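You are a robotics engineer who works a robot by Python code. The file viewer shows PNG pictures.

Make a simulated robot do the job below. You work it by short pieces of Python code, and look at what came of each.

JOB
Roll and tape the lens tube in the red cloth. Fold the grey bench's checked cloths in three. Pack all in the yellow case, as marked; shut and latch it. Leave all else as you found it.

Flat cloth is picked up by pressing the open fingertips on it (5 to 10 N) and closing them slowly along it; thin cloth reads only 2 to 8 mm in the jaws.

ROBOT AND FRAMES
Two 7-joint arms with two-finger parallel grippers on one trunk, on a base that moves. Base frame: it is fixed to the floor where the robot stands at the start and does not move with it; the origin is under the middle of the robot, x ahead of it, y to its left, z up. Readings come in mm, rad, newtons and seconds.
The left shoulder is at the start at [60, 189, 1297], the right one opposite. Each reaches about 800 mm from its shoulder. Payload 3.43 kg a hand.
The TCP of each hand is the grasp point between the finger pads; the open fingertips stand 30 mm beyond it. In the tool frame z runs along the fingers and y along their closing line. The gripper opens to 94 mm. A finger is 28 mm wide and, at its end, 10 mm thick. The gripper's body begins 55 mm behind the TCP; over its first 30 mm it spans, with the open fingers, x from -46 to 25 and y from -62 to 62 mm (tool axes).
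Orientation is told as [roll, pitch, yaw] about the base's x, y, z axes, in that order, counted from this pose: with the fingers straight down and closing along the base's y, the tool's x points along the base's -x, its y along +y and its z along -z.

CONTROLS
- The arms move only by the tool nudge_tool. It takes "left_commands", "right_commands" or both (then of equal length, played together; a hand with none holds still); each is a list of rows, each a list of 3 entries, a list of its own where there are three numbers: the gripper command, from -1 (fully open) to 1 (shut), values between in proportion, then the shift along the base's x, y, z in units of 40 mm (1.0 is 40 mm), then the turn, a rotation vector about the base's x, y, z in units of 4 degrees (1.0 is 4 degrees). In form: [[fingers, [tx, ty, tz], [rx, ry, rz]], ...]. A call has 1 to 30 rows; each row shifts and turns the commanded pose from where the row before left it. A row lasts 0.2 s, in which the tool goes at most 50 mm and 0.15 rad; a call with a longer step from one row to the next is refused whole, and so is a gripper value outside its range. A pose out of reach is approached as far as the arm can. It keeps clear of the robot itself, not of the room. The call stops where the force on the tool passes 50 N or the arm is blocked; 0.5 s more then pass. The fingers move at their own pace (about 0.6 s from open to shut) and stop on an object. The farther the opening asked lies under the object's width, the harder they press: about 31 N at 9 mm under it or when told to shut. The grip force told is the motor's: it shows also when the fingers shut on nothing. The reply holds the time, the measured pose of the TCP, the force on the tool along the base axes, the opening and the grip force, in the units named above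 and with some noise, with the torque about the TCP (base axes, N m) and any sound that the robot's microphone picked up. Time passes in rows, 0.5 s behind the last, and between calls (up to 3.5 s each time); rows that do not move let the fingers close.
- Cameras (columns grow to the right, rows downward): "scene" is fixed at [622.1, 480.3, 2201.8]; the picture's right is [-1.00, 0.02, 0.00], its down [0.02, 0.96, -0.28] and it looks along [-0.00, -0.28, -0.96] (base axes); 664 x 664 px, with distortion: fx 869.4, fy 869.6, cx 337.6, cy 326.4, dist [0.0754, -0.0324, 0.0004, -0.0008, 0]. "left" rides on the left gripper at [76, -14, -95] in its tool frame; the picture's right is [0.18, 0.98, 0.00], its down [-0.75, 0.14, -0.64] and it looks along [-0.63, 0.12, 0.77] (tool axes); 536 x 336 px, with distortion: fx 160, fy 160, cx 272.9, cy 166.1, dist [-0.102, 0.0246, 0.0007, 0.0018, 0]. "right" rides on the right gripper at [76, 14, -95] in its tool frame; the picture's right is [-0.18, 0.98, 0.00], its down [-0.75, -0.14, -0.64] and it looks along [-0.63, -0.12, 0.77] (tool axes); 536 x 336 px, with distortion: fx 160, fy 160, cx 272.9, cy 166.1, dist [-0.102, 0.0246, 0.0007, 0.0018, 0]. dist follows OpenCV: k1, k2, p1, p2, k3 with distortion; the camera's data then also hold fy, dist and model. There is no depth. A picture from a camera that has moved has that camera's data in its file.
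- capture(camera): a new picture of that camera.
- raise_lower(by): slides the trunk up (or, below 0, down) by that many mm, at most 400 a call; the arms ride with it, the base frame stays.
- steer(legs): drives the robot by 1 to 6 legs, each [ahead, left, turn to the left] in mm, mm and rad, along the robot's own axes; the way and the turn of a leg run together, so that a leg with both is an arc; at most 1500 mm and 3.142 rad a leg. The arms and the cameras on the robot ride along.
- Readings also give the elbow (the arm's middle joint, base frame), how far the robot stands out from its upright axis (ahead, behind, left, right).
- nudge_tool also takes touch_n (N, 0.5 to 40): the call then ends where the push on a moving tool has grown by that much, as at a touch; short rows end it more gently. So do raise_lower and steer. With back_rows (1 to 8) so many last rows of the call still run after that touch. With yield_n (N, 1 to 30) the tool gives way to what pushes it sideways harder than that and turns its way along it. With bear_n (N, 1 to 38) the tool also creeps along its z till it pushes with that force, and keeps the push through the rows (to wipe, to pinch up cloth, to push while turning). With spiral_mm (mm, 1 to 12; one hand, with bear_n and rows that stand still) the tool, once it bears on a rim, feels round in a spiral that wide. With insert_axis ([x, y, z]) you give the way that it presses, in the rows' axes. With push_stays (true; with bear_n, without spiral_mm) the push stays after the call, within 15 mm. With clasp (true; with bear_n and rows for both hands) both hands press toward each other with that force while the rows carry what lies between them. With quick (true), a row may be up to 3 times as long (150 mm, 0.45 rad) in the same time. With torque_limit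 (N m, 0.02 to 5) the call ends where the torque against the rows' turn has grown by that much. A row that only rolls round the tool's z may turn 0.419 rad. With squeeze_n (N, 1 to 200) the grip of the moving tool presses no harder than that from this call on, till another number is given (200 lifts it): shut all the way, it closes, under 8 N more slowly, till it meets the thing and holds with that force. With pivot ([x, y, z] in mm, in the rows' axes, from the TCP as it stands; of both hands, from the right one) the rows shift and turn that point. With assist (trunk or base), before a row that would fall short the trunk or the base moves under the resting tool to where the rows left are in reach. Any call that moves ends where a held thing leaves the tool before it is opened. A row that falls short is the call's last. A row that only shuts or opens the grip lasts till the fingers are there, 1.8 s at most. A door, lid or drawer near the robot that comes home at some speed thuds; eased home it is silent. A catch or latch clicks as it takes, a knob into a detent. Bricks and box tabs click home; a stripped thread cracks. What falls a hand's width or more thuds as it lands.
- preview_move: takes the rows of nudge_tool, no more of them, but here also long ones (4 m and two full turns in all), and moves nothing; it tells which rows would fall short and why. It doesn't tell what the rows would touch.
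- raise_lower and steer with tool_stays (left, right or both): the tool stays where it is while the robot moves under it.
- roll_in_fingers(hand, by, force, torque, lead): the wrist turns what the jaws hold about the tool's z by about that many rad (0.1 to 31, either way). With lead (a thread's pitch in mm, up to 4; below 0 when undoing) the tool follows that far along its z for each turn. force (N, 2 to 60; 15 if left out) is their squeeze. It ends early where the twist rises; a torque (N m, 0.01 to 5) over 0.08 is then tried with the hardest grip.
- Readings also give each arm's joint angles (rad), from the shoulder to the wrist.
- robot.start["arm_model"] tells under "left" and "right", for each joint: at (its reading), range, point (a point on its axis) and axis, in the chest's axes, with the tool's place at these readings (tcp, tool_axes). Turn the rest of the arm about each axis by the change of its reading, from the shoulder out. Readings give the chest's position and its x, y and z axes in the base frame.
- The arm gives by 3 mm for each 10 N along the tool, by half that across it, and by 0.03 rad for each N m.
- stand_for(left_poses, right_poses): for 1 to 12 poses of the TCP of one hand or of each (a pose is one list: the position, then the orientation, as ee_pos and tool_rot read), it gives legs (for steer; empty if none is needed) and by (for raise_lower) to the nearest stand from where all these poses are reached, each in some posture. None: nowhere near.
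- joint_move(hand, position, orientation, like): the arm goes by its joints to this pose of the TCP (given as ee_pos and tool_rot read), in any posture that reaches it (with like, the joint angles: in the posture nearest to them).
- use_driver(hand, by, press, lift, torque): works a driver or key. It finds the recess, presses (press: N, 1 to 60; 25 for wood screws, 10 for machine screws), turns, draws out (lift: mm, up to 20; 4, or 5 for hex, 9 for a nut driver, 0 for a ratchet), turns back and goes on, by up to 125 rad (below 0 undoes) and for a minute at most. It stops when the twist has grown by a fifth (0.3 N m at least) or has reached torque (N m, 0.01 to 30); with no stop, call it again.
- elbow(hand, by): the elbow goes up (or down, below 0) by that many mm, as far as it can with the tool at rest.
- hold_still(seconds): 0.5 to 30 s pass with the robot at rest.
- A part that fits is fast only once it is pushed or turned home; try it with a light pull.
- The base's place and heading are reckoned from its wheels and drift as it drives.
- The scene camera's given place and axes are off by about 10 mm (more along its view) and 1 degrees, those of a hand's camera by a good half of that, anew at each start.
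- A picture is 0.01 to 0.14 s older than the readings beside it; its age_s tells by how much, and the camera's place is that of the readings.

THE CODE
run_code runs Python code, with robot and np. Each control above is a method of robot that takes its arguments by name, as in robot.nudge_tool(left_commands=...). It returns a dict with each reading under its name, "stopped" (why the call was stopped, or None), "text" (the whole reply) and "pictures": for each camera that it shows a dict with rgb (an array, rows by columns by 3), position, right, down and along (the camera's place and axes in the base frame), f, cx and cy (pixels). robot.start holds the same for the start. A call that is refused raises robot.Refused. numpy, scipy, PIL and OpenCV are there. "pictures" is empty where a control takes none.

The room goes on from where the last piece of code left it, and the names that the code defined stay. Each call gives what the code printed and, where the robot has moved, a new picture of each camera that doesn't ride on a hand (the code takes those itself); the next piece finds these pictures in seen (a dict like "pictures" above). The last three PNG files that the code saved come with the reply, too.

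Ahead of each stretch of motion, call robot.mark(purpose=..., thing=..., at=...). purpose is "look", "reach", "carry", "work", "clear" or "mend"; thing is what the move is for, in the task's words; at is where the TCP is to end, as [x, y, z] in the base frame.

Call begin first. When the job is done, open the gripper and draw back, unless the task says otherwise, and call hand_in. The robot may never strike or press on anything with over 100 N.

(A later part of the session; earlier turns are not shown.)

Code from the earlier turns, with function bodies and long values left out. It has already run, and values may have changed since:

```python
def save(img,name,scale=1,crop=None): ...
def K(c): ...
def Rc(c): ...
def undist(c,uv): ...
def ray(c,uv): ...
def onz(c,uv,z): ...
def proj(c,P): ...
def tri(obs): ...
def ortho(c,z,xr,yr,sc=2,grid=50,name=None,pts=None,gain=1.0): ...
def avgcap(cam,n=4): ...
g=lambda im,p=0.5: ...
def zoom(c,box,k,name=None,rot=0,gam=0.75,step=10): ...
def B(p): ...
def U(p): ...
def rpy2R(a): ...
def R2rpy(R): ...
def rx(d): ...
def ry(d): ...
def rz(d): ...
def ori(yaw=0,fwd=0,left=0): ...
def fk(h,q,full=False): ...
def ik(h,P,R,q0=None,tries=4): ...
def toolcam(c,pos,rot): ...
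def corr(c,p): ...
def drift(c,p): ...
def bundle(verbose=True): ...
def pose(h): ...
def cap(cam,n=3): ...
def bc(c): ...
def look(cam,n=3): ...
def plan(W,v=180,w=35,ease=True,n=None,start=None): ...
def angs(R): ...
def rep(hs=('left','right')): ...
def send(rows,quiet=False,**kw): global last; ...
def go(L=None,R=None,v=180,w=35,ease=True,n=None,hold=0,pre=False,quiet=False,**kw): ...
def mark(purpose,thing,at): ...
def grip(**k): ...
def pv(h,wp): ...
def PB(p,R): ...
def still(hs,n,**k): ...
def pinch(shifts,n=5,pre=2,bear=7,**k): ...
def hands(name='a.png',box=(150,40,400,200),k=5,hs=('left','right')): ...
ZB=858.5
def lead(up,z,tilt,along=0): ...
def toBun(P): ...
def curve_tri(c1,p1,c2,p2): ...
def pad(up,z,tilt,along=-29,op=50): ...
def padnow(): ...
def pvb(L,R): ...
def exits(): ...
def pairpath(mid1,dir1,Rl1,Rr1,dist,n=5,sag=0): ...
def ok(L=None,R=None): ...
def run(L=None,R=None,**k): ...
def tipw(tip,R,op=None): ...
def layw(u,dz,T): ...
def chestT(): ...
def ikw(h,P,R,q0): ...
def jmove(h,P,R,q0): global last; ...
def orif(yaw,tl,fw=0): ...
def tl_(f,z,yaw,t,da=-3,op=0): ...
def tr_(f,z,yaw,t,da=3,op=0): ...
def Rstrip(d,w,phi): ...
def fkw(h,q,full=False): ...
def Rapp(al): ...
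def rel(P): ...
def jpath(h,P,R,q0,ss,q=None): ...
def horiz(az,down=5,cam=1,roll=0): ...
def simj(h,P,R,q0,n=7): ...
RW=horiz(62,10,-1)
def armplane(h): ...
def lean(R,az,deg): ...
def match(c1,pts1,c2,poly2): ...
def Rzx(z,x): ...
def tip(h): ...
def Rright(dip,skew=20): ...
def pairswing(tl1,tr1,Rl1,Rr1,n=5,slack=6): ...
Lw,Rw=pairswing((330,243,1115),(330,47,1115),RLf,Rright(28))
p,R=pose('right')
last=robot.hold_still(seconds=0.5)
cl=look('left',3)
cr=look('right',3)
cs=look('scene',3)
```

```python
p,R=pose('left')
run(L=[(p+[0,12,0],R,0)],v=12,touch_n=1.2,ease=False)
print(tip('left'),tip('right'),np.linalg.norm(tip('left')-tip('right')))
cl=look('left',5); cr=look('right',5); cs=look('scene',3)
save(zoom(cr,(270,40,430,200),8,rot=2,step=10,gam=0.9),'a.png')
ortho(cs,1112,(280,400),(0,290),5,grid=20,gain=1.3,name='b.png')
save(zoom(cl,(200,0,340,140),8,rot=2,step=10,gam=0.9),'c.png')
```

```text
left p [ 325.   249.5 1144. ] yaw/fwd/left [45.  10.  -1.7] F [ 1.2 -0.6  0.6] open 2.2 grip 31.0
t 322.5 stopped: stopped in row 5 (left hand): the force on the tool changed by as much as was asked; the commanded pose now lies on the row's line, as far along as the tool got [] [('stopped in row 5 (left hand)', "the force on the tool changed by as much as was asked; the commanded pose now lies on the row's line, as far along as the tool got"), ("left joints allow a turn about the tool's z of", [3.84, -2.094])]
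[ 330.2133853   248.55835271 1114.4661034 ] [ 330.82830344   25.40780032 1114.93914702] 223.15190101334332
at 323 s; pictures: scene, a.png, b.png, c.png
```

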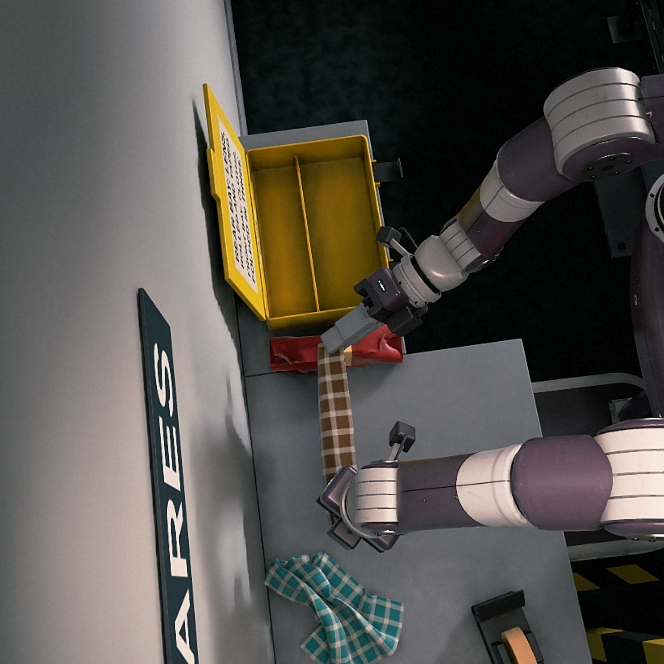

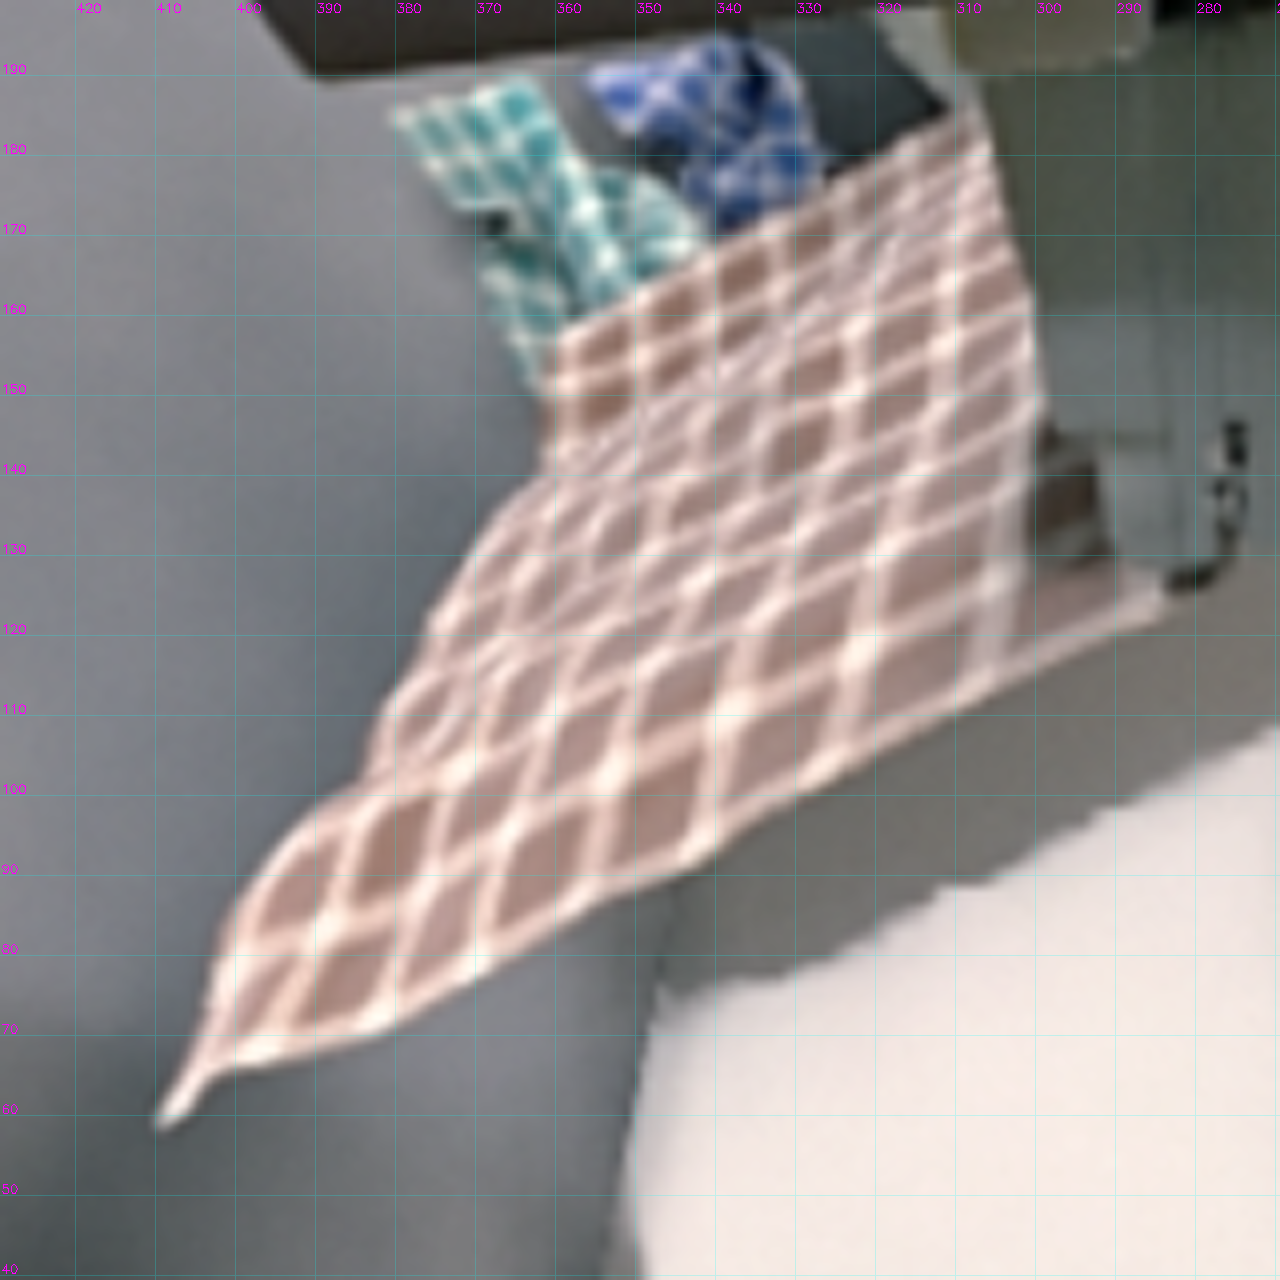

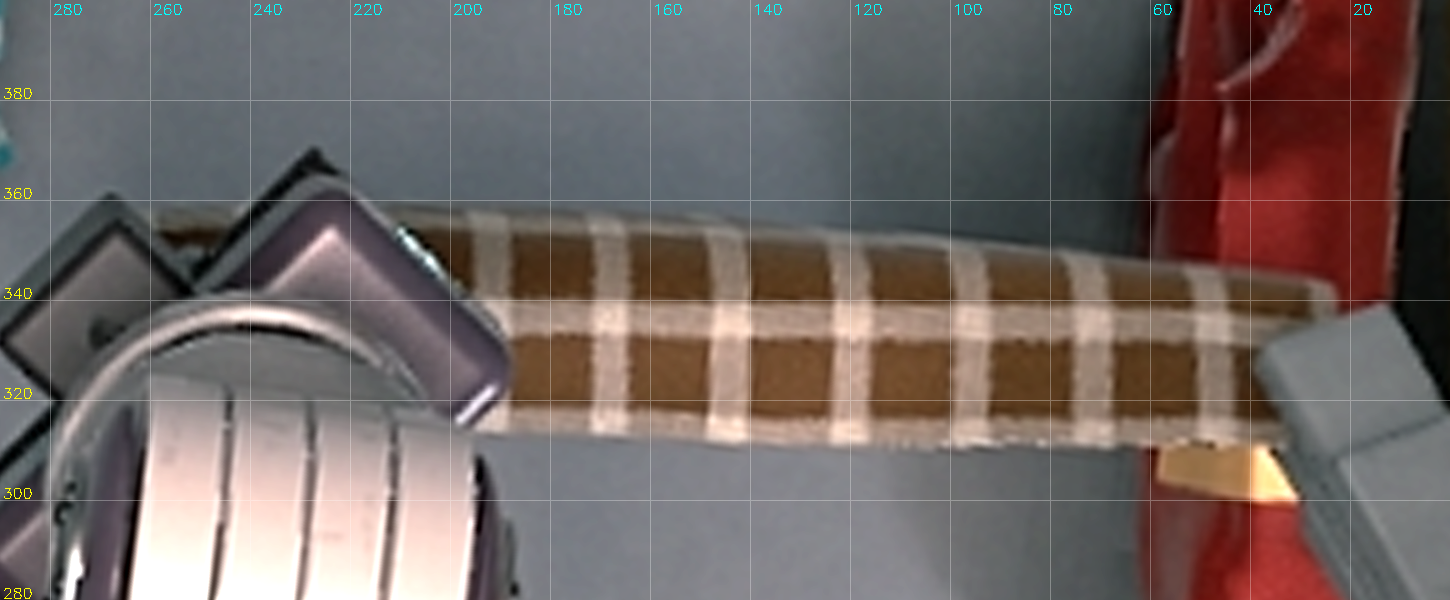

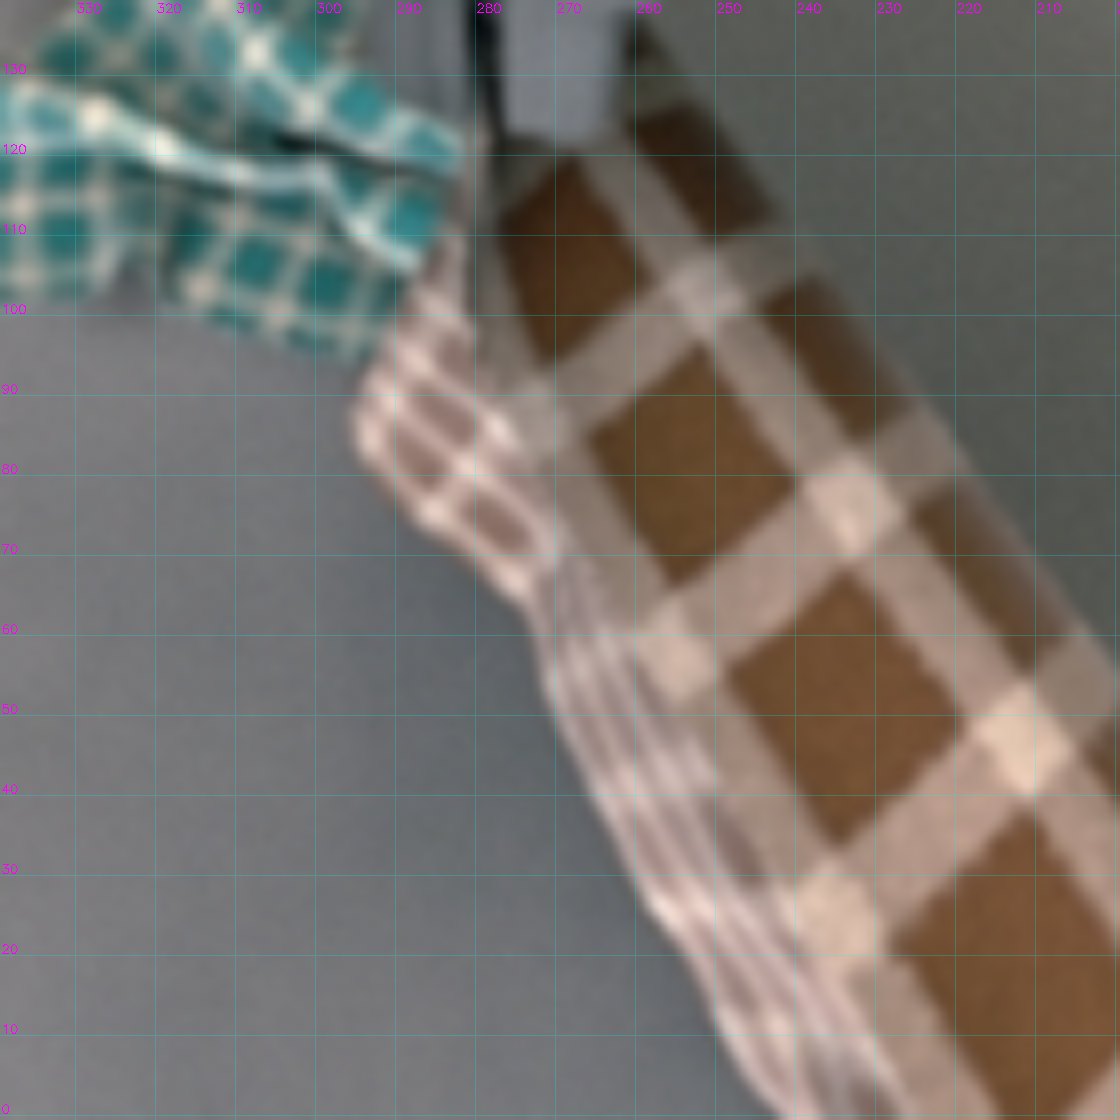

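```python
print('BL',tri([(cl,(294.5,87)),(cr,(360,157))]))
def onv(c,uv,v):
    d=ray(c,uv)[0]; o=np.array(c['position']); return o+d*(v-o[1])/d[1]
for uv in [(285,123),(306,113),(326,102.5),(343,92.5),(357,86),(369,78),(382,71),(397,67),(404,65),(409,59)]: print(uv,onv(cr,uv,22).round(1))
for uv in [(309,185),(316,181),(324,177),(332,172),(341,167),(350,162),(360,157)]: print(uv,onv(cr,uv,270).round(1))
```

```text
BL (array([344.4, 269.3, 904.6]), [6.8, 6.8])
(285, 123) [ 344.7   22.  1100.1]
(306, 113) [ 342.7   22.  1077.6]
(326, 102.5) [ 341.9   22.  1053.9]
(343, 92.5) [ 342.6   22.  1031.1]
(357, 86) [ 341.2   22.  1013. ]
(369, 78) [343.   22.  993.3]
(382, 71) [342.9  22.  973. ]
(397, 67) [337.5  22.  955.4]
(404, 65) [335.1  22.  947. ]
(409, 59) [339.2  22.  932.7]
(309, 185) [ 364.9  270.  1051.9]
(316, 181) [ 363.6  270.  1032.4]
(324, 177) [ 360.8  270.  1010.8]
(332, 172) [360.1 270.  987. ]
(341, 167) [357.8 270.  960.7]
(350, 162) [355.5 270.  933.8]
(360, 157) [351.5 270.  904.3]
at 323 s; pictures: none, as the robot has not moved
```

```python
def ZW(u,z,dip=28,vl=251,vr=28.5,dl=-6,ln=10):
    return tipw((u+dl,vl,ZB+z),lean(ori(45),-10,ln),0),tipw((u,vr,ZB+z),Rright(dip),0)
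def zrun(pts,**k):
    W=[ZW(*p) for p in pts]; return run(L=[w[0] for w in W],R=[w[1] for w in W],**k)
def views(name='a.png',z=ZB+3,ur=(230,460)):
    global cl,cr,cs
    cl=look('left',3); cr=look('right',3); cs=look('scene',3)
    save(np.hstack([zoom(cl,(160,0,380,200),4,rot=2,step=50,gam=0.8),zoom(cr,(230,0,450,200),4,rot=2,step=50,gam=0.8)]),name)
    ortho(cs,z,ur,(-20,320),4,grid=20,gain=1.3,name='b.png')
mark('work','brown cloth, lay the first third',(283,250,1020))
zrun([(360,222),(358,204),(322,177),(283,134)],v=[55,40,60,60],hold=1)
views()
```

```text
left p [ 271.6  252.1 1022.4] yaw/fwd/left [45.  10.  -1.6] F [ 1.2 -0.2  0.6] open 2.2 grip 30.7
right p [ 257.8   18.7 1006. ] yaw/fwd/left [122.8  55.9  37.7] F [ 0.1 -0.2  0.6] open 2.0 grip 31.2
t 326.3 stopped: None [] [("right joints allow a turn about the tool's z of", [4.363, -1.571]), ("left joints allow a turn about the tool's z of", [4.014, -2.094])]
at 327 s; pictures: scene, a.png, b.png
```

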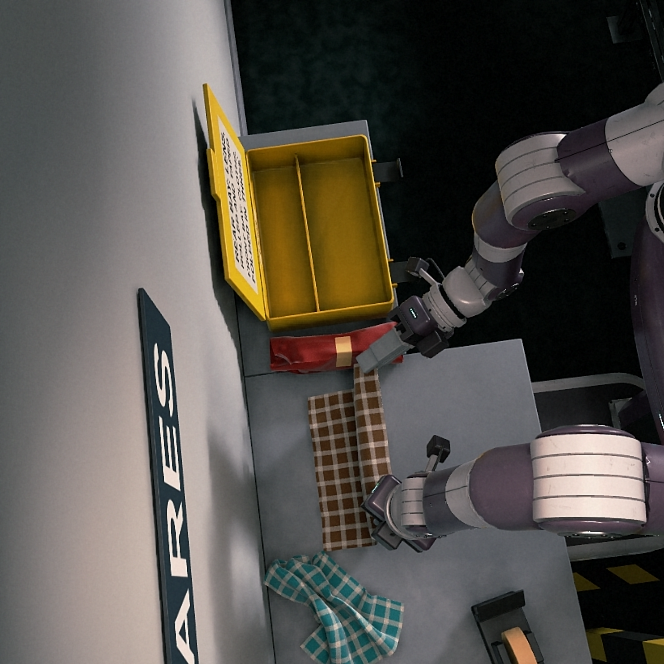

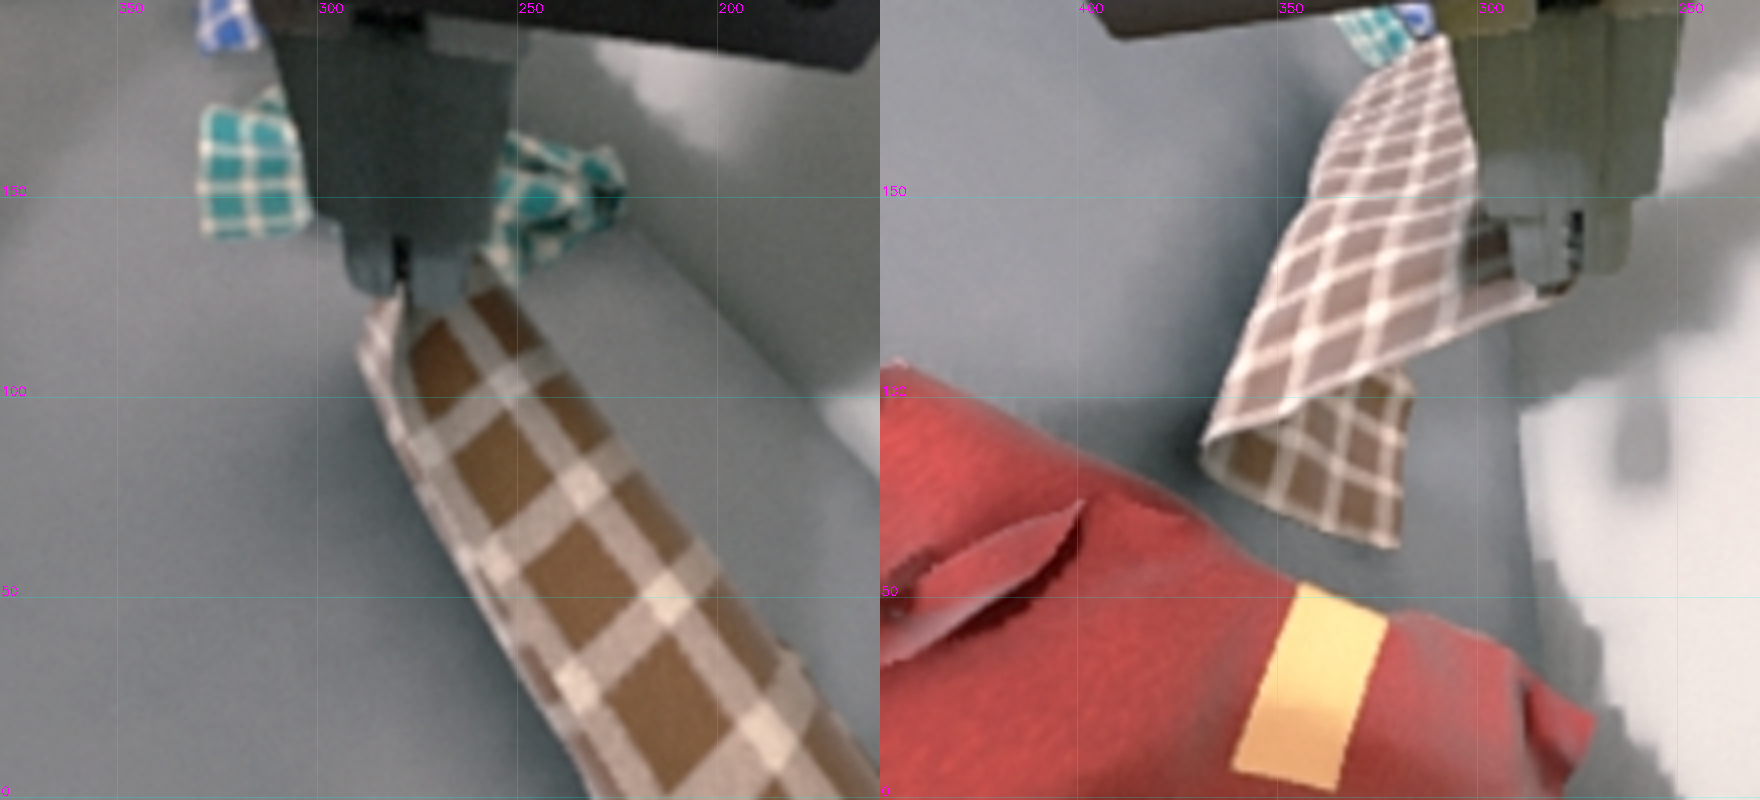

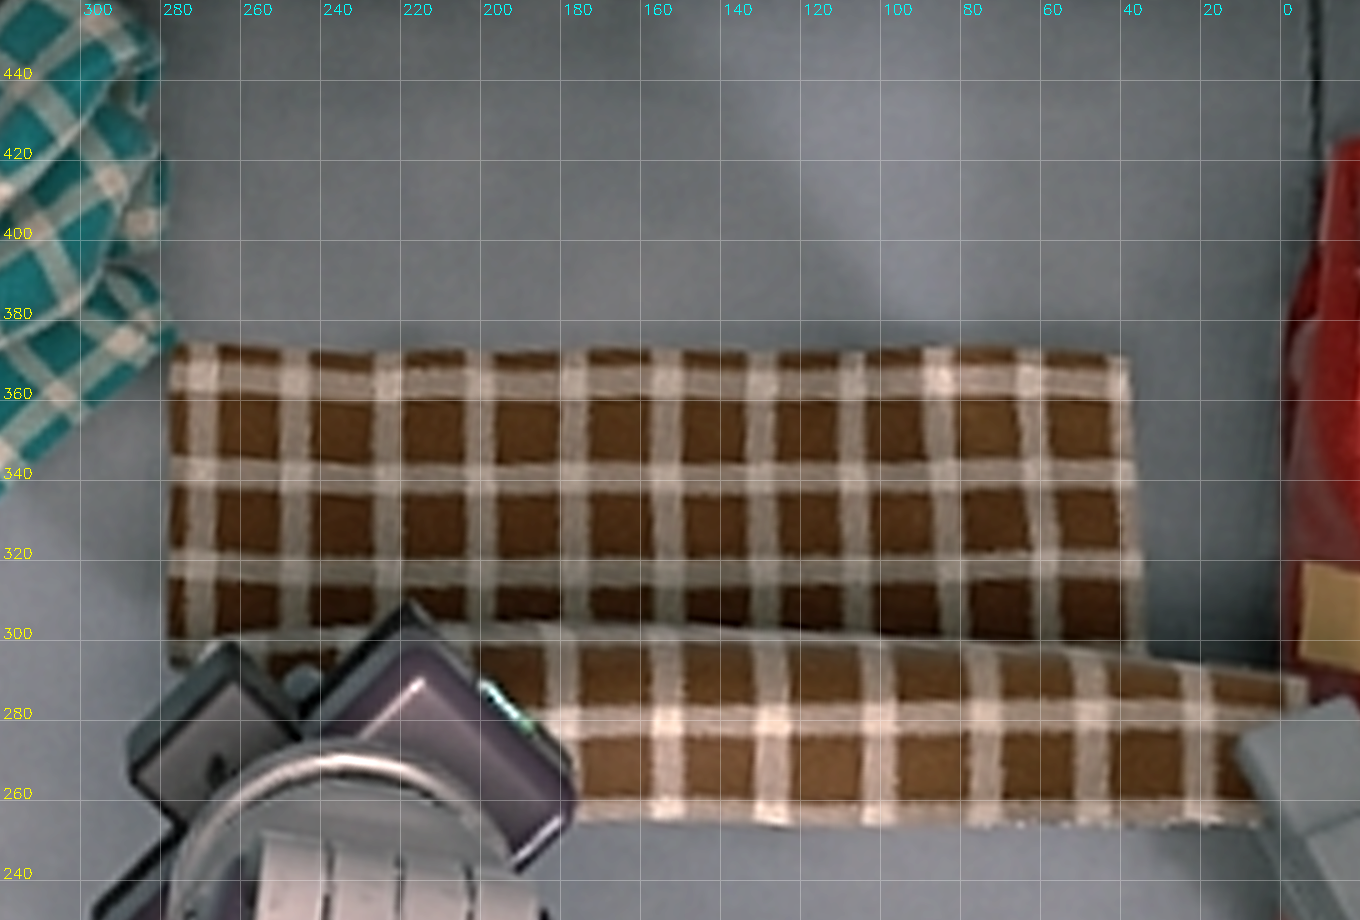

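```python
mark('work','brown cloth, lay the second third',(360,250,948))
zrun([(308,112,30),(338,82,33),(362,58,36)],v=55,hold=1)
views()
```

```text
left p [350.9 251.9 946.2] yaw/fwd/left [44.9  9.7 -1.7] F [1.3 0.  0.2] open 2.2 grip 30.6
right p [338.9  18.4 932.6] yaw/fwd/left [115.3  49.5  31.8] F [ 0.1 -0.   0.7] open 2.0 grip 31.1
t 329.5 stopped: None [] [("right joints allow a turn about the tool's z of", [4.189, -1.745]), ("left joints allow a turn about the tool's z of", [3.84, -2.094])]
at 330 s; pictures: scene, a.png, b.png
```

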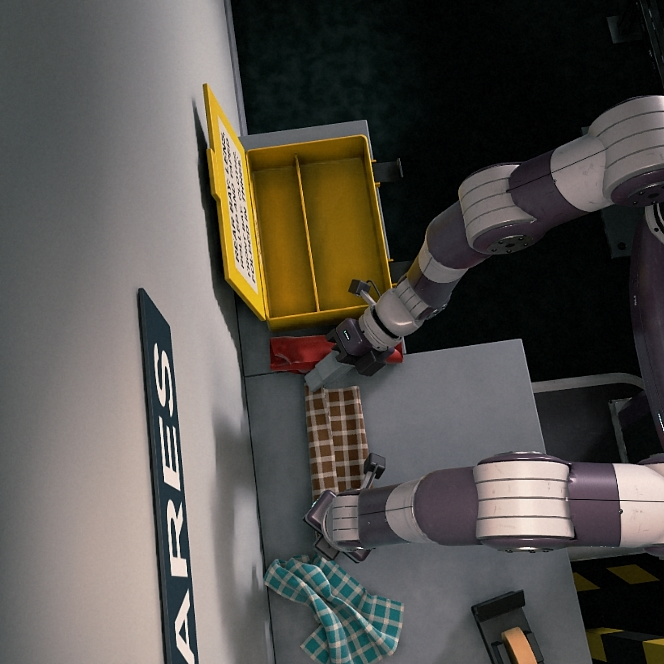

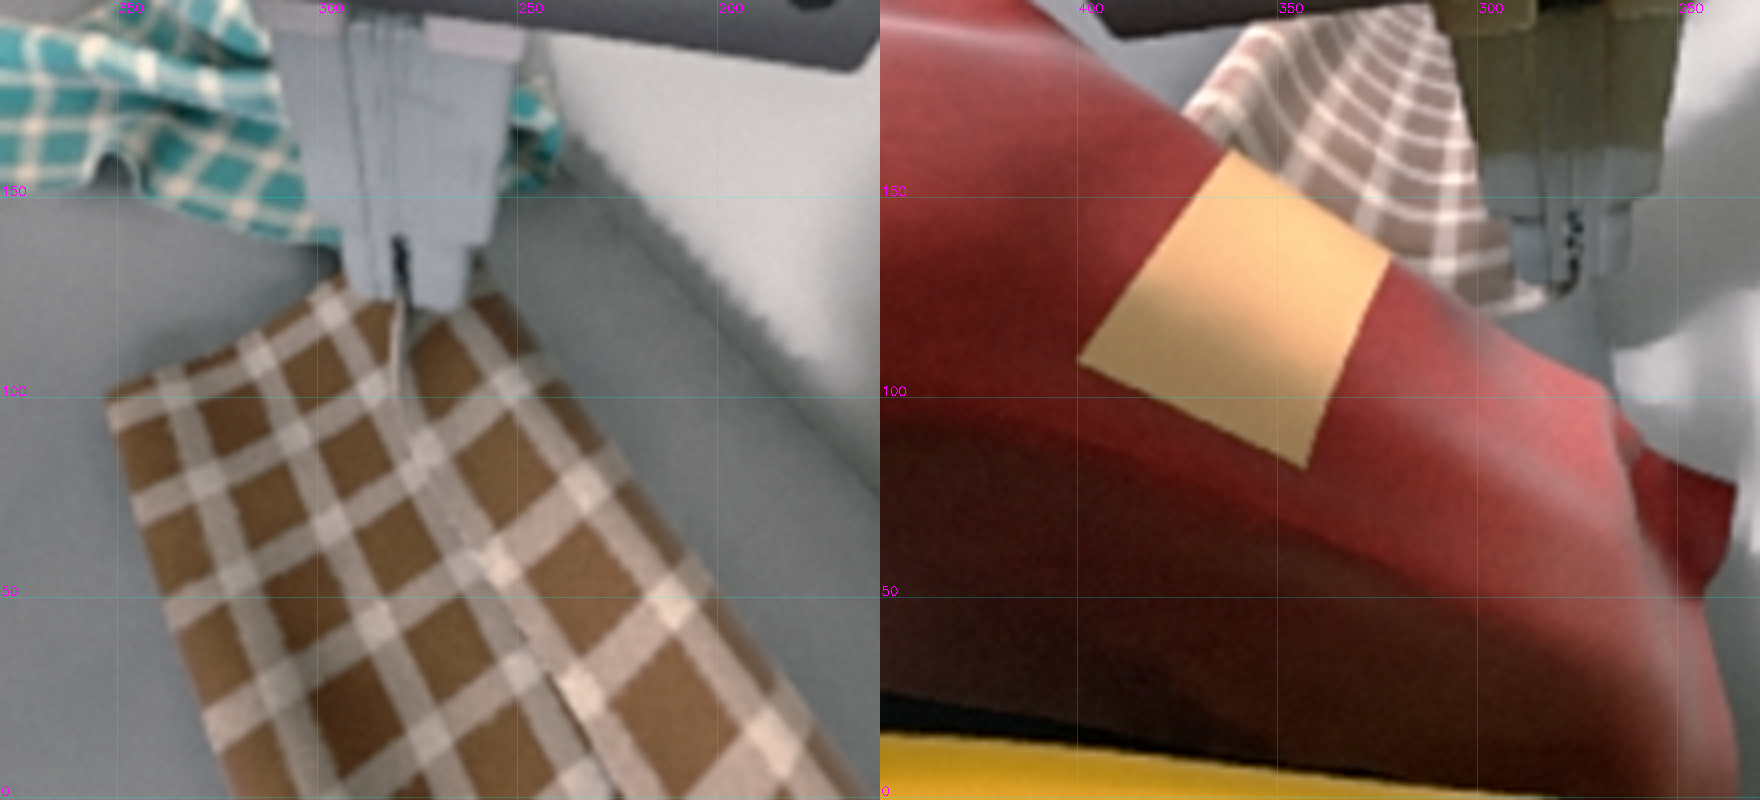

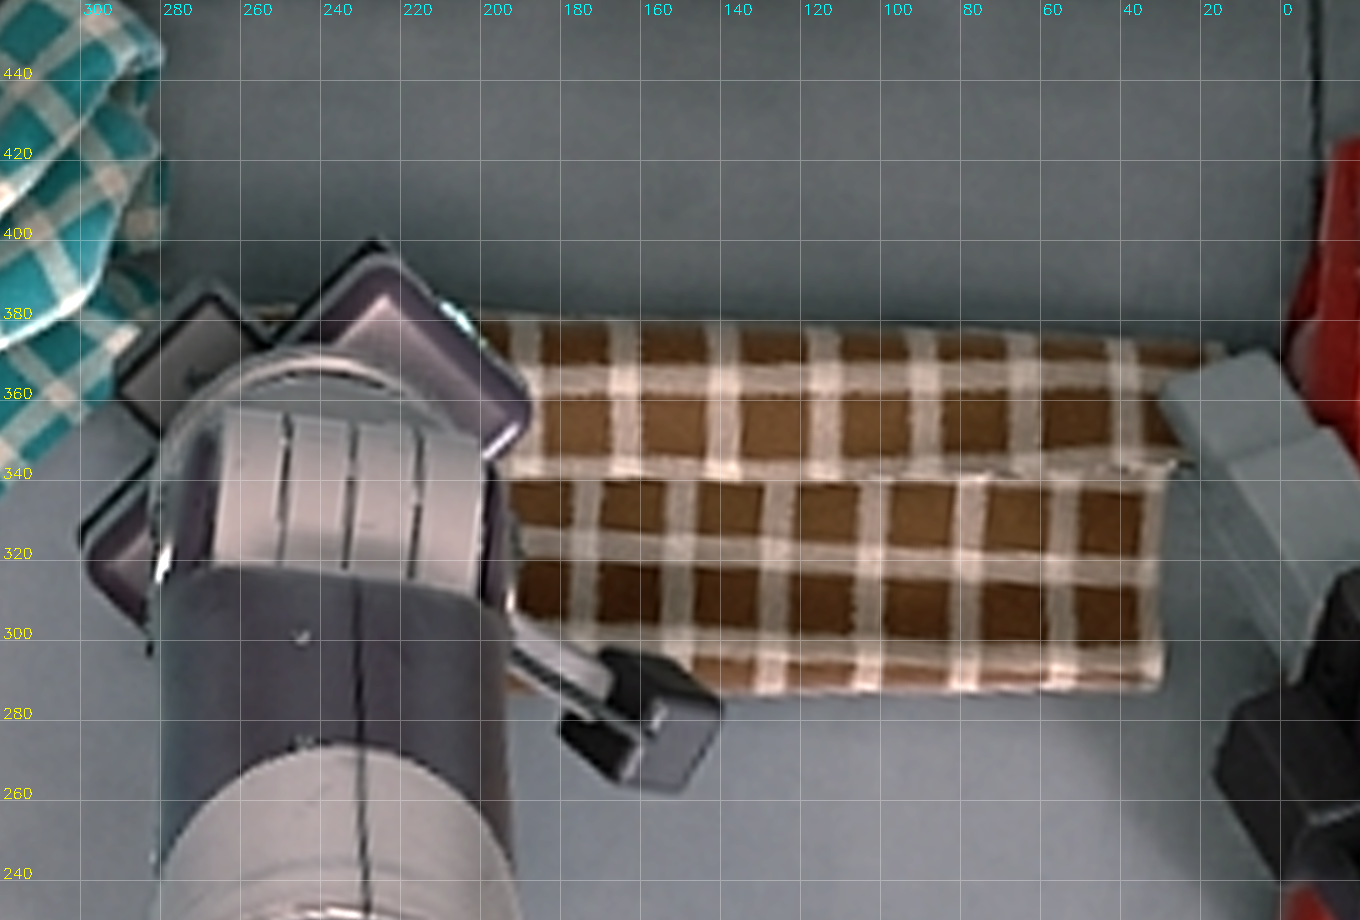

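```python
def ZW(u,z,dip=28,skew=20,vl=251,vr=28.5,dl=-6,ln=10,dzl=0):
    return tipw((u+dl,vl,ZB+z+dzl),lean(ori(45),-10,ln),0),tipw((u,vr,ZB+z),Rright(dip,skew),0)
def handpts(w,h='right'):
    P,R=w[0],w[1]; b=np.array([P+R@[x,y,z] for x in(-46,25) for y in(-62,62) for z in(-55,-85)])
    return b[b[:,2].argmin()].round(),(P+R@[76,14 if h=='right' else -14,-95]).round()
pts=[(364,55,43,17),(345,44,53,13,251,28.5,-6,7),(326,30,59,11,251,28.5,-6,4),(312,17,62,10,251,28.5,-6,2,-2)]
for p_ in pts: print(handpts(ZW(*p_)[1]))
mark('work','brown cloth, lay the last third',(306,251,903))
zrun(pts,v=45,w=25,hold=1)
print(np.round(last['left_joint angles'],2),np.round(last['right_joint angles'],2))
views()
```

```text
(array([268., -20., 919.]), array([283., -81., 970.]))
(array([249., -15., 927.]), array([271., -74., 978.]))
(array([232., -12., 924.]), array([258., -70., 974.]))
(array([220., -11., 916.]), array([248., -68., 966.]))
left p [305.1 251.6 903.7] yaw/fwd/left [45.   2.1 -0.5] F [ 0.6 -0.4  0.3] open 2.2 grip 31.8
right p [298.7  23.5 901.5] yaw/fwd/left [95.4 27.7 11.4] F [0.1 0.9 0.2] open 2.0 grip 31.0
t 332.3 stopped: None [] [("right joints allow a turn about the tool's z of", [4.189, -3.665]), ("left joints allow a turn about the tool's z of", [3.84, -2.094])]
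[-0.14  1.46 -0.15  1.45  0.01  0.34  0.93] [-0.13  0.94  0.91  1.09 -0.38 -0.33 -1.11]
at 332 s; pictures: scene, a.png, b.png
```

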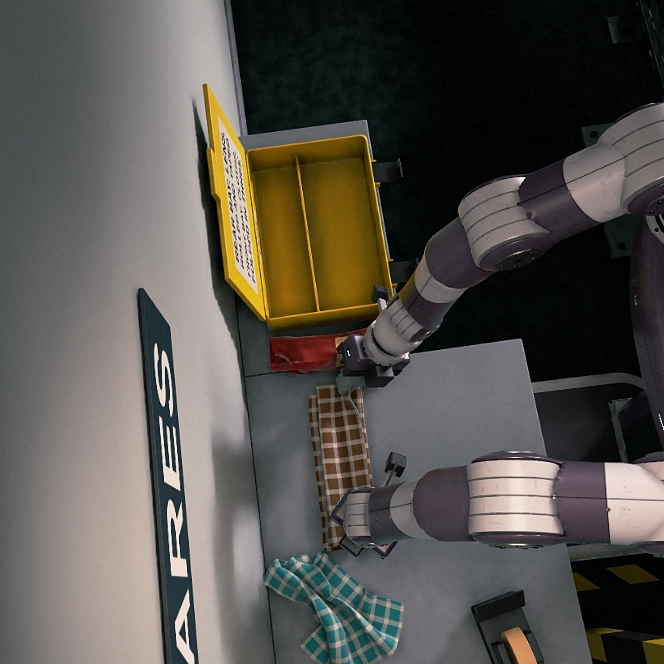

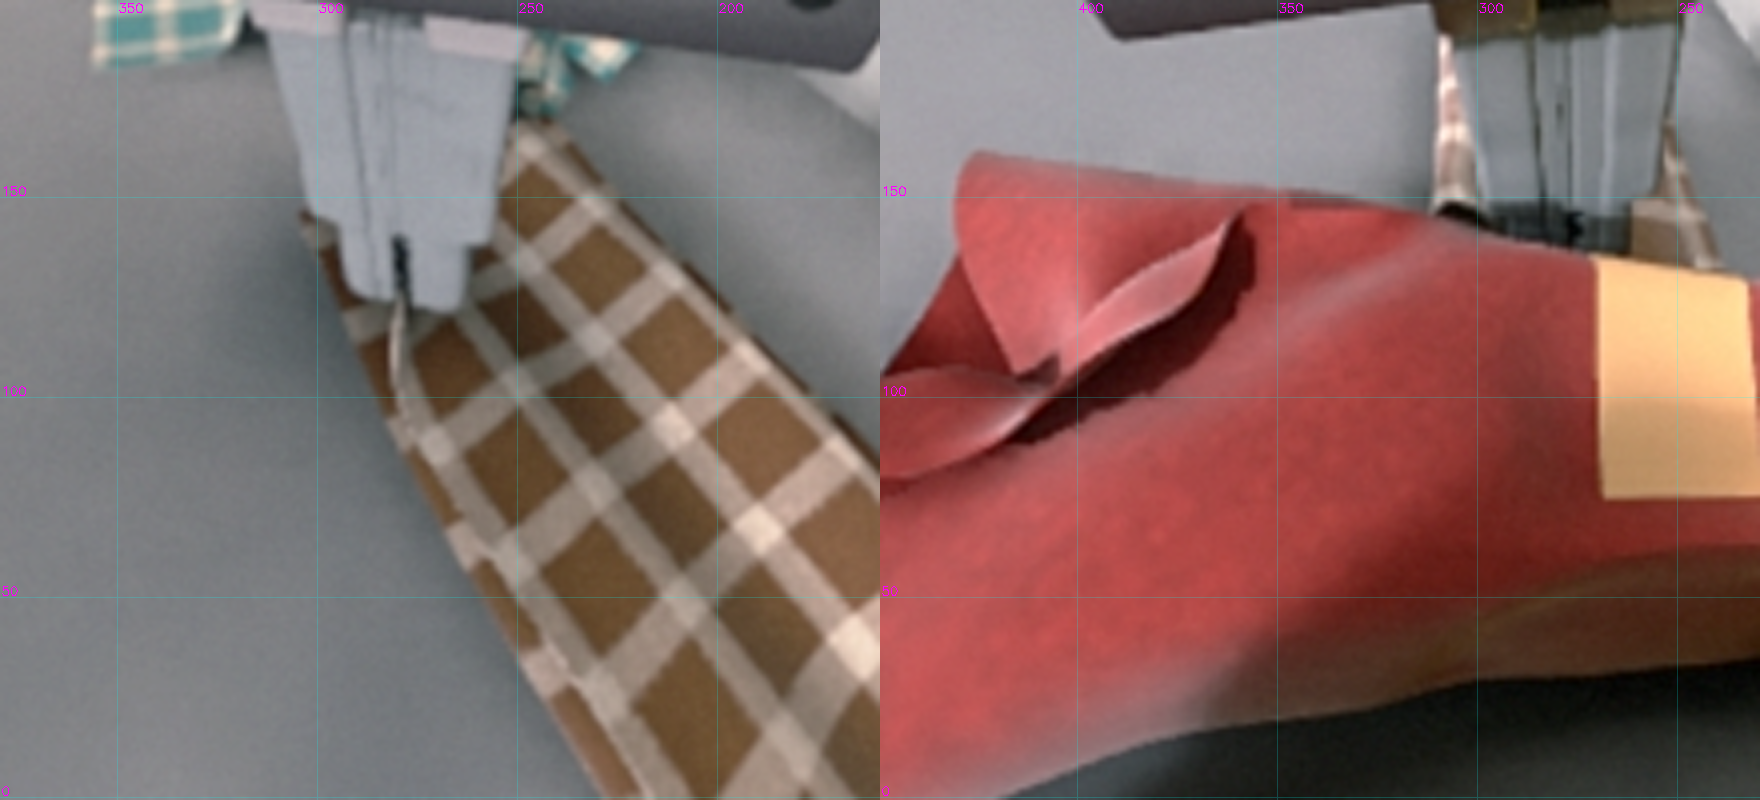

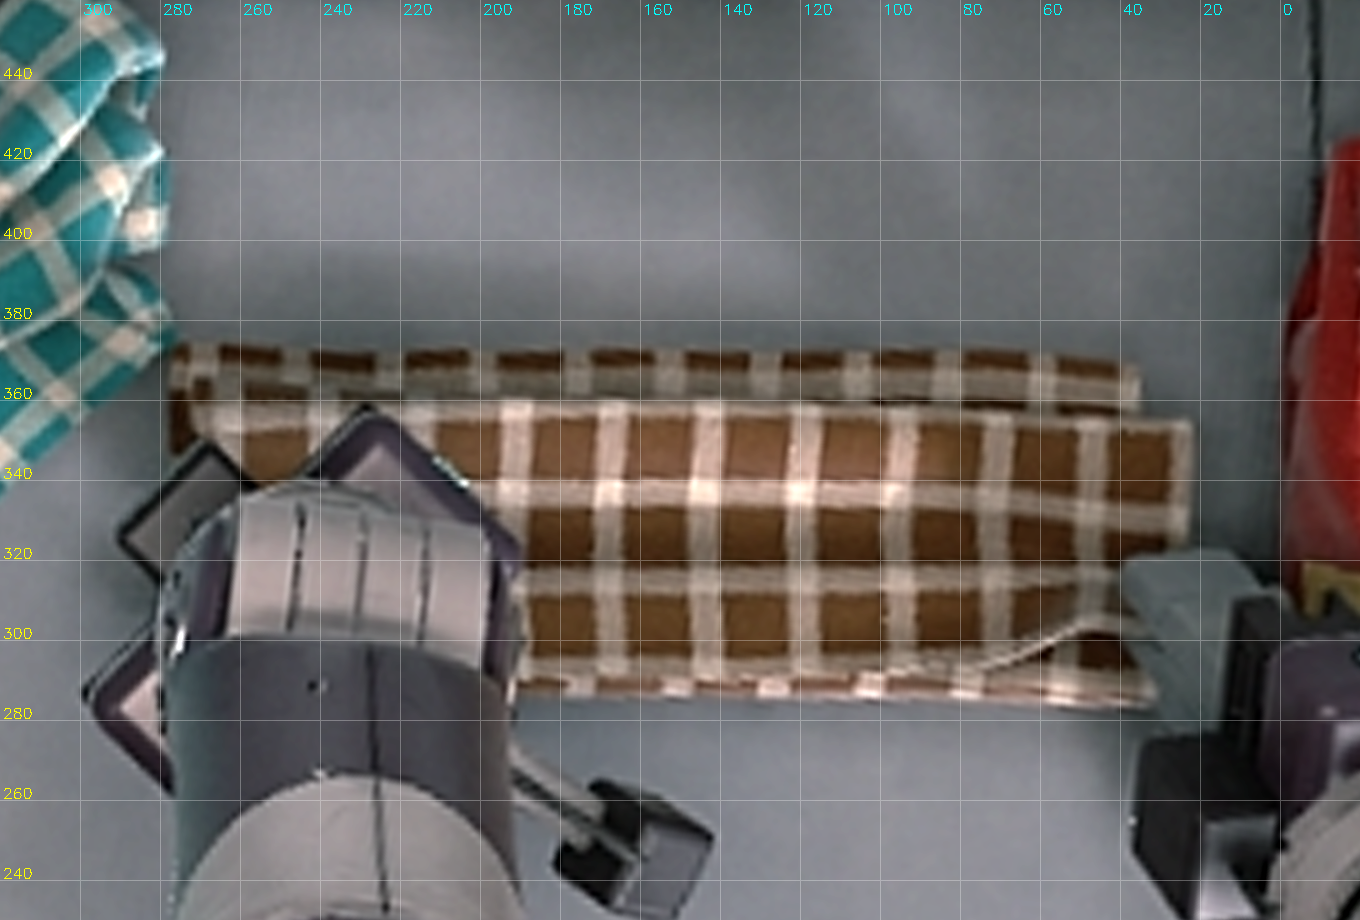

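```python
def uv2(deg): return np.array([np.cos(np.radians(deg)),np.sin(np.radians(deg)),0])
pl,Rl=pose('left'); pr,Rr=pose('right')
pl=pl+[1,4,-1]; pr=pr+[0,6,-1]
cT=np.r_[265,366,0]+uv2(26)*20+[-4,-5,0]; RT=ori(-64)
Lw=[(pl,Rl,0),(pl+uv2(135)*4,Rl,9),(pl+uv2(135)*9+[0,0,2],Rl,19),(pl+uv2(135)*13+[0,0,28],Rl,24),((288,295,965),ori(5),28),(cT+[-2,0,945],RT,29)]
Rw=[(pr,Rr,0),(pr+Rr[:,1]*0,Rr,7),(pr-Rr[:,2]*4,Rr,14),(pr-Rr[:,2]*30,Rr,18),((250,25,975),Rright(45,22),26),((178,50,1020),RW,34)]
print([handpts(w) for w in Rw]); print(pvb(Lw,Rw))
```

```text
[(array([221.,  -5., 915.]), array([248., -62., 965.])), (array([221.,  -5., 915.]), array([248., -62., 965.])), (array([219.,  -5., 919.]), array([247., -63., 968.])), (array([207., -10., 941.]), array([234., -67., 991.])), (array([177., -19., 961.]), array([ 198.,  -81., 1007.])), (array([ 205.,  -31., 1005.]), array([116., -38., 962.]))]
16 every row is in reach
at 332 s; pictures: scene
```

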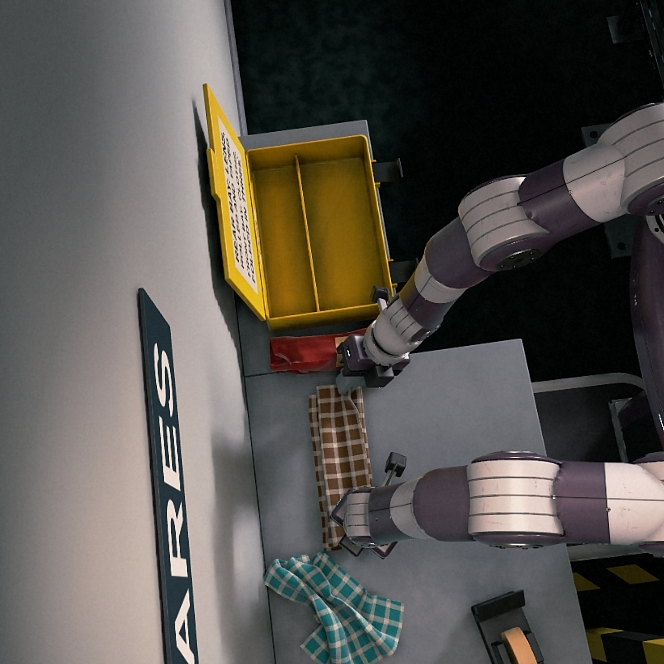

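```python
Rw[1]=(pr+[0,0,2],Rr,7); Rw[2]=(pr+[0,0,3]-Rr[:,2]*4,Rr,14)
mark('clear','brown cloth',Lw[3][0])
run(L=Lw[:4],R=Rw[:4],v=[20,14,14,60],quiet=True,ease=False)
mark('reach','teal cloth, first corner',Lw[-1][0])
run(L=Lw[4:],R=Rw[4:],v=160,w=42)
print(np.round(last['left_joint angles'],2),np.round(last['right_joint angles'],2))
cl=look('left',5); cs=look('scene',5); cr=look('right',3)
ortho(cl,ZB+1,(235,375),(310,450),6,grid=20,gain=1.2,name='a.png')
ortho(cs,ZB+8,(250,410),(0,320),4,grid=20,gain=1.3,name='b.png')
save(zoom(cr,(60,0,330,120),5,rot=2,step=50),'c.png')
```

```text
left p [276.1 369.  944.9] yaw/fwd/left [-64.3   0.1  -0.2] F [1.2 0.2 0.3] open 29.5 grip 0.1
right p [ 178.2   49.5 1021.1] yaw/fwd/left [84.6 27.9 78.8] F [-0.  -0.4  0.8] open 33.1 grip 0.0
t 338.4 stopped: None [] [("right joints allow a turn about the tool's z of", [3.316, -2.967]), ("left joints allow a turn about the tool's z of", [1.745, -4.189])]
[ 0.12  1.25 -0.05  1.63  0.01  0.31 -1.24] [ 0.29  0.93  0.99  1.41 -1.35 -1.44 -0.18]
at 338 s; pictures: scene, a.png, b.png, c.png
```

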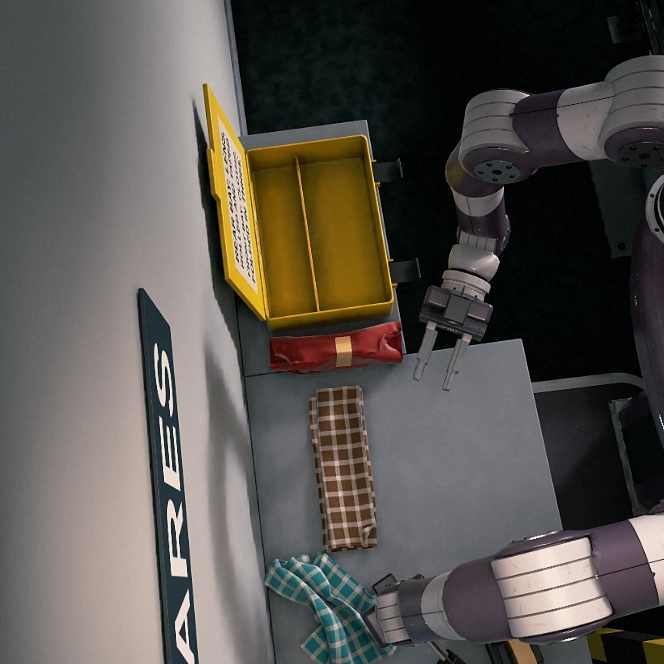

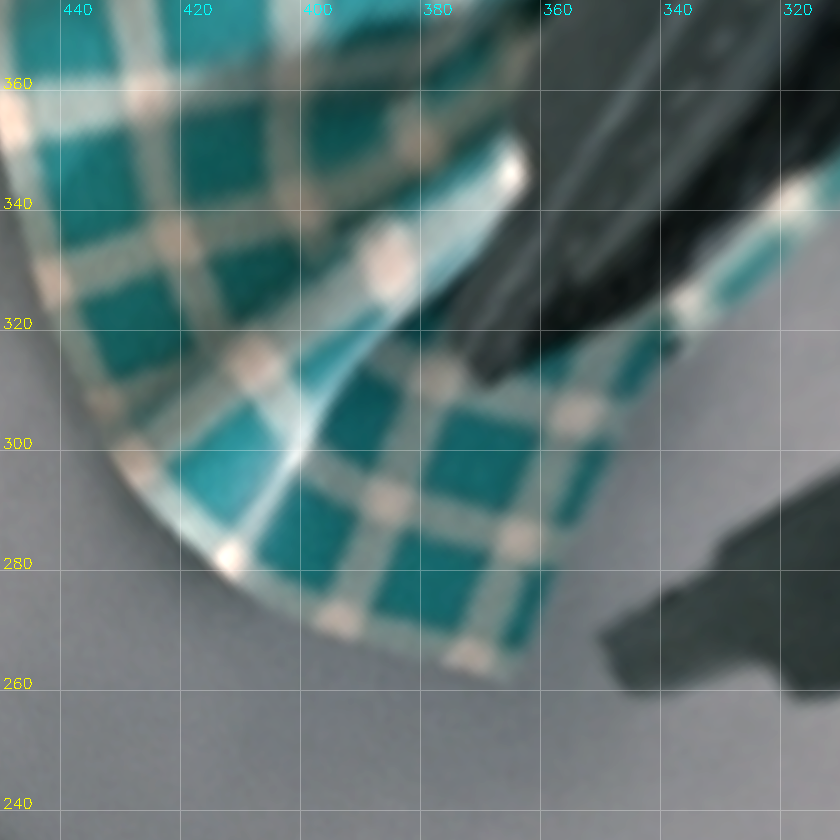

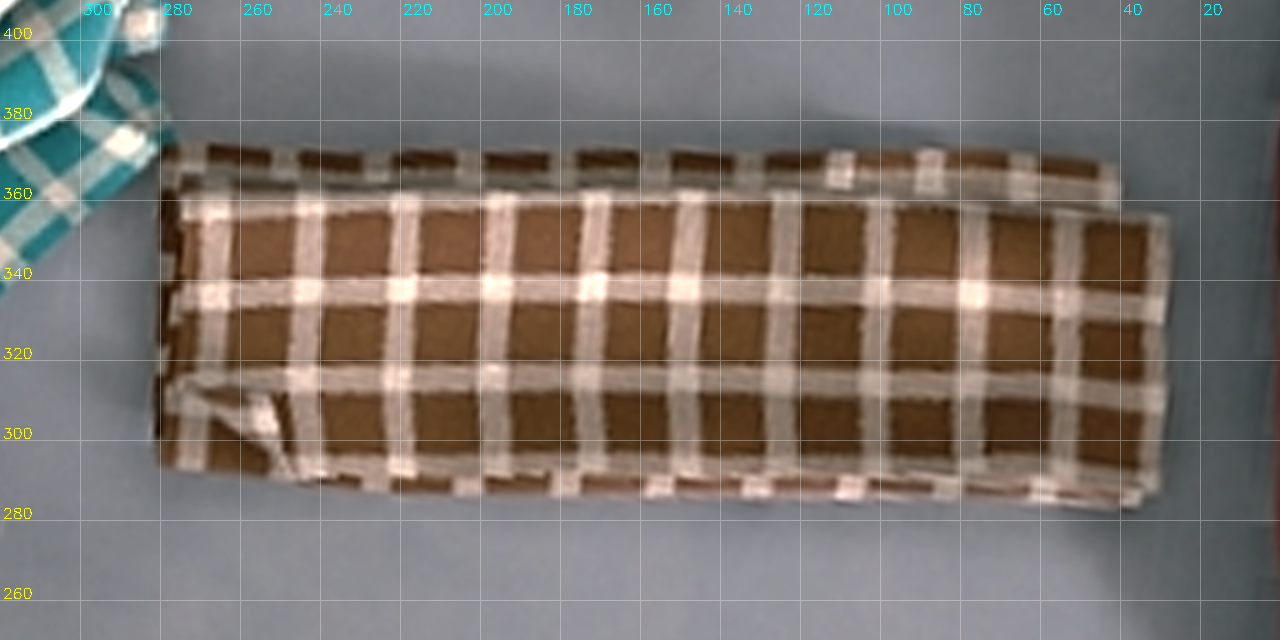

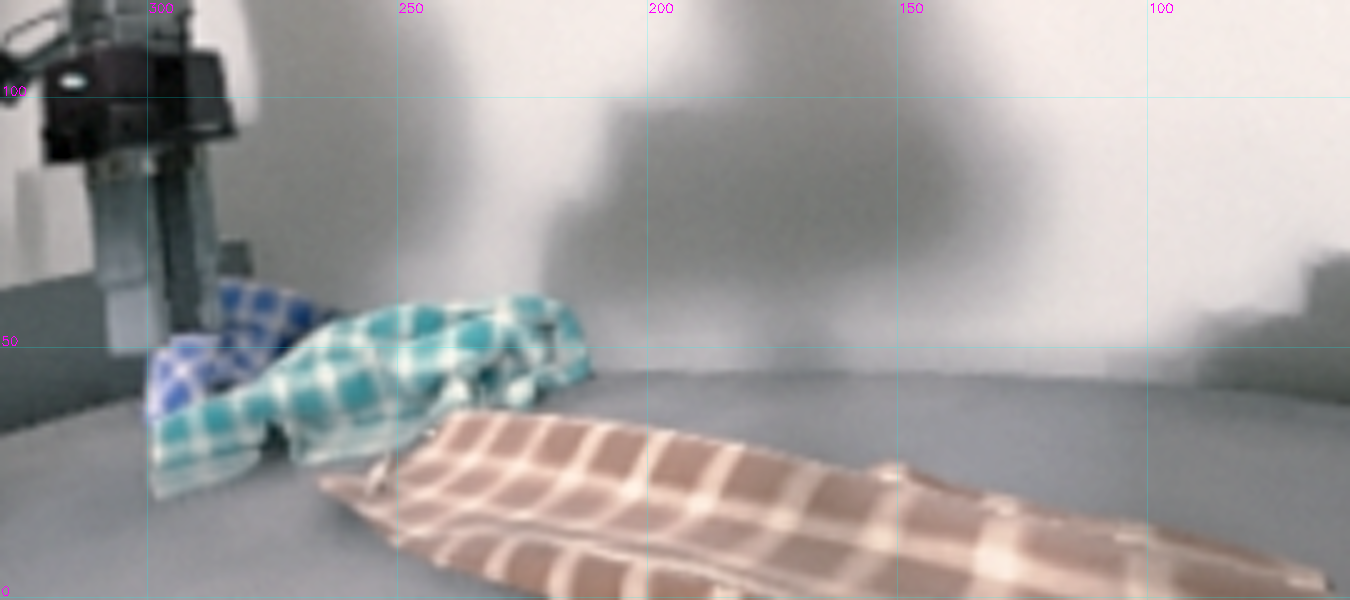

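```python
cT=np.r_[261.5,364.5,0]+uv2(26)*20
mark('reach','teal cloth, first corner',cT+[0,0,889])
run(L=[(cT+[0,0,915],RT,29),(cT+[0,0,891.5],RT,28)],v=[90,50])
still(['left'],3,bear_n=7)
pinch({'left':(0,0,0)},n=6,pre=1)
cl=look('left',4)
save(zoom(cl,(200,40,360,180),5,rot=2,step=50,gam=0.7),'a.png')
```

```text
left p [279.2 373.1 891. ] yaw/fwd/left [-63.8  -0.   -0.2] F [1.3 0.4 0.1] open 29.5 grip 0.1
t 340.3 stopped: None [] [("left joints allow a turn about the tool's z of", [1.745, -4.189])]
left p [280.5 373.3 888.8] yaw/fwd/left [-63.8  -0.1  -0.2] F [0.3 0.9 7.9] open 28.4 grip 0.1
t 341.3 stopped: None [] [('left_mean force', [0.59, 0.74, 4.38]), ('right_mean force', [-0.07, -0.42, 0.83]), ("left joints allow a turn about the tool's z of", [1.745, -4.189])]
left p [280.2 373.1 888.8] yaw/fwd/left [-64.    0.3   0.1] F [-0.4  0.1  8.1] open 2.5 grip 31.5
t 344.9 stopped: None [] [('left_mean force', [0.48, 0.32, 7.02]), ('right_mean force', [-0.12, -0.45, 0.77]), ("left joints allow a turn about the tool's z of", [1.745, -4.189])]
at 345 s; pictures: scene, a.png
```

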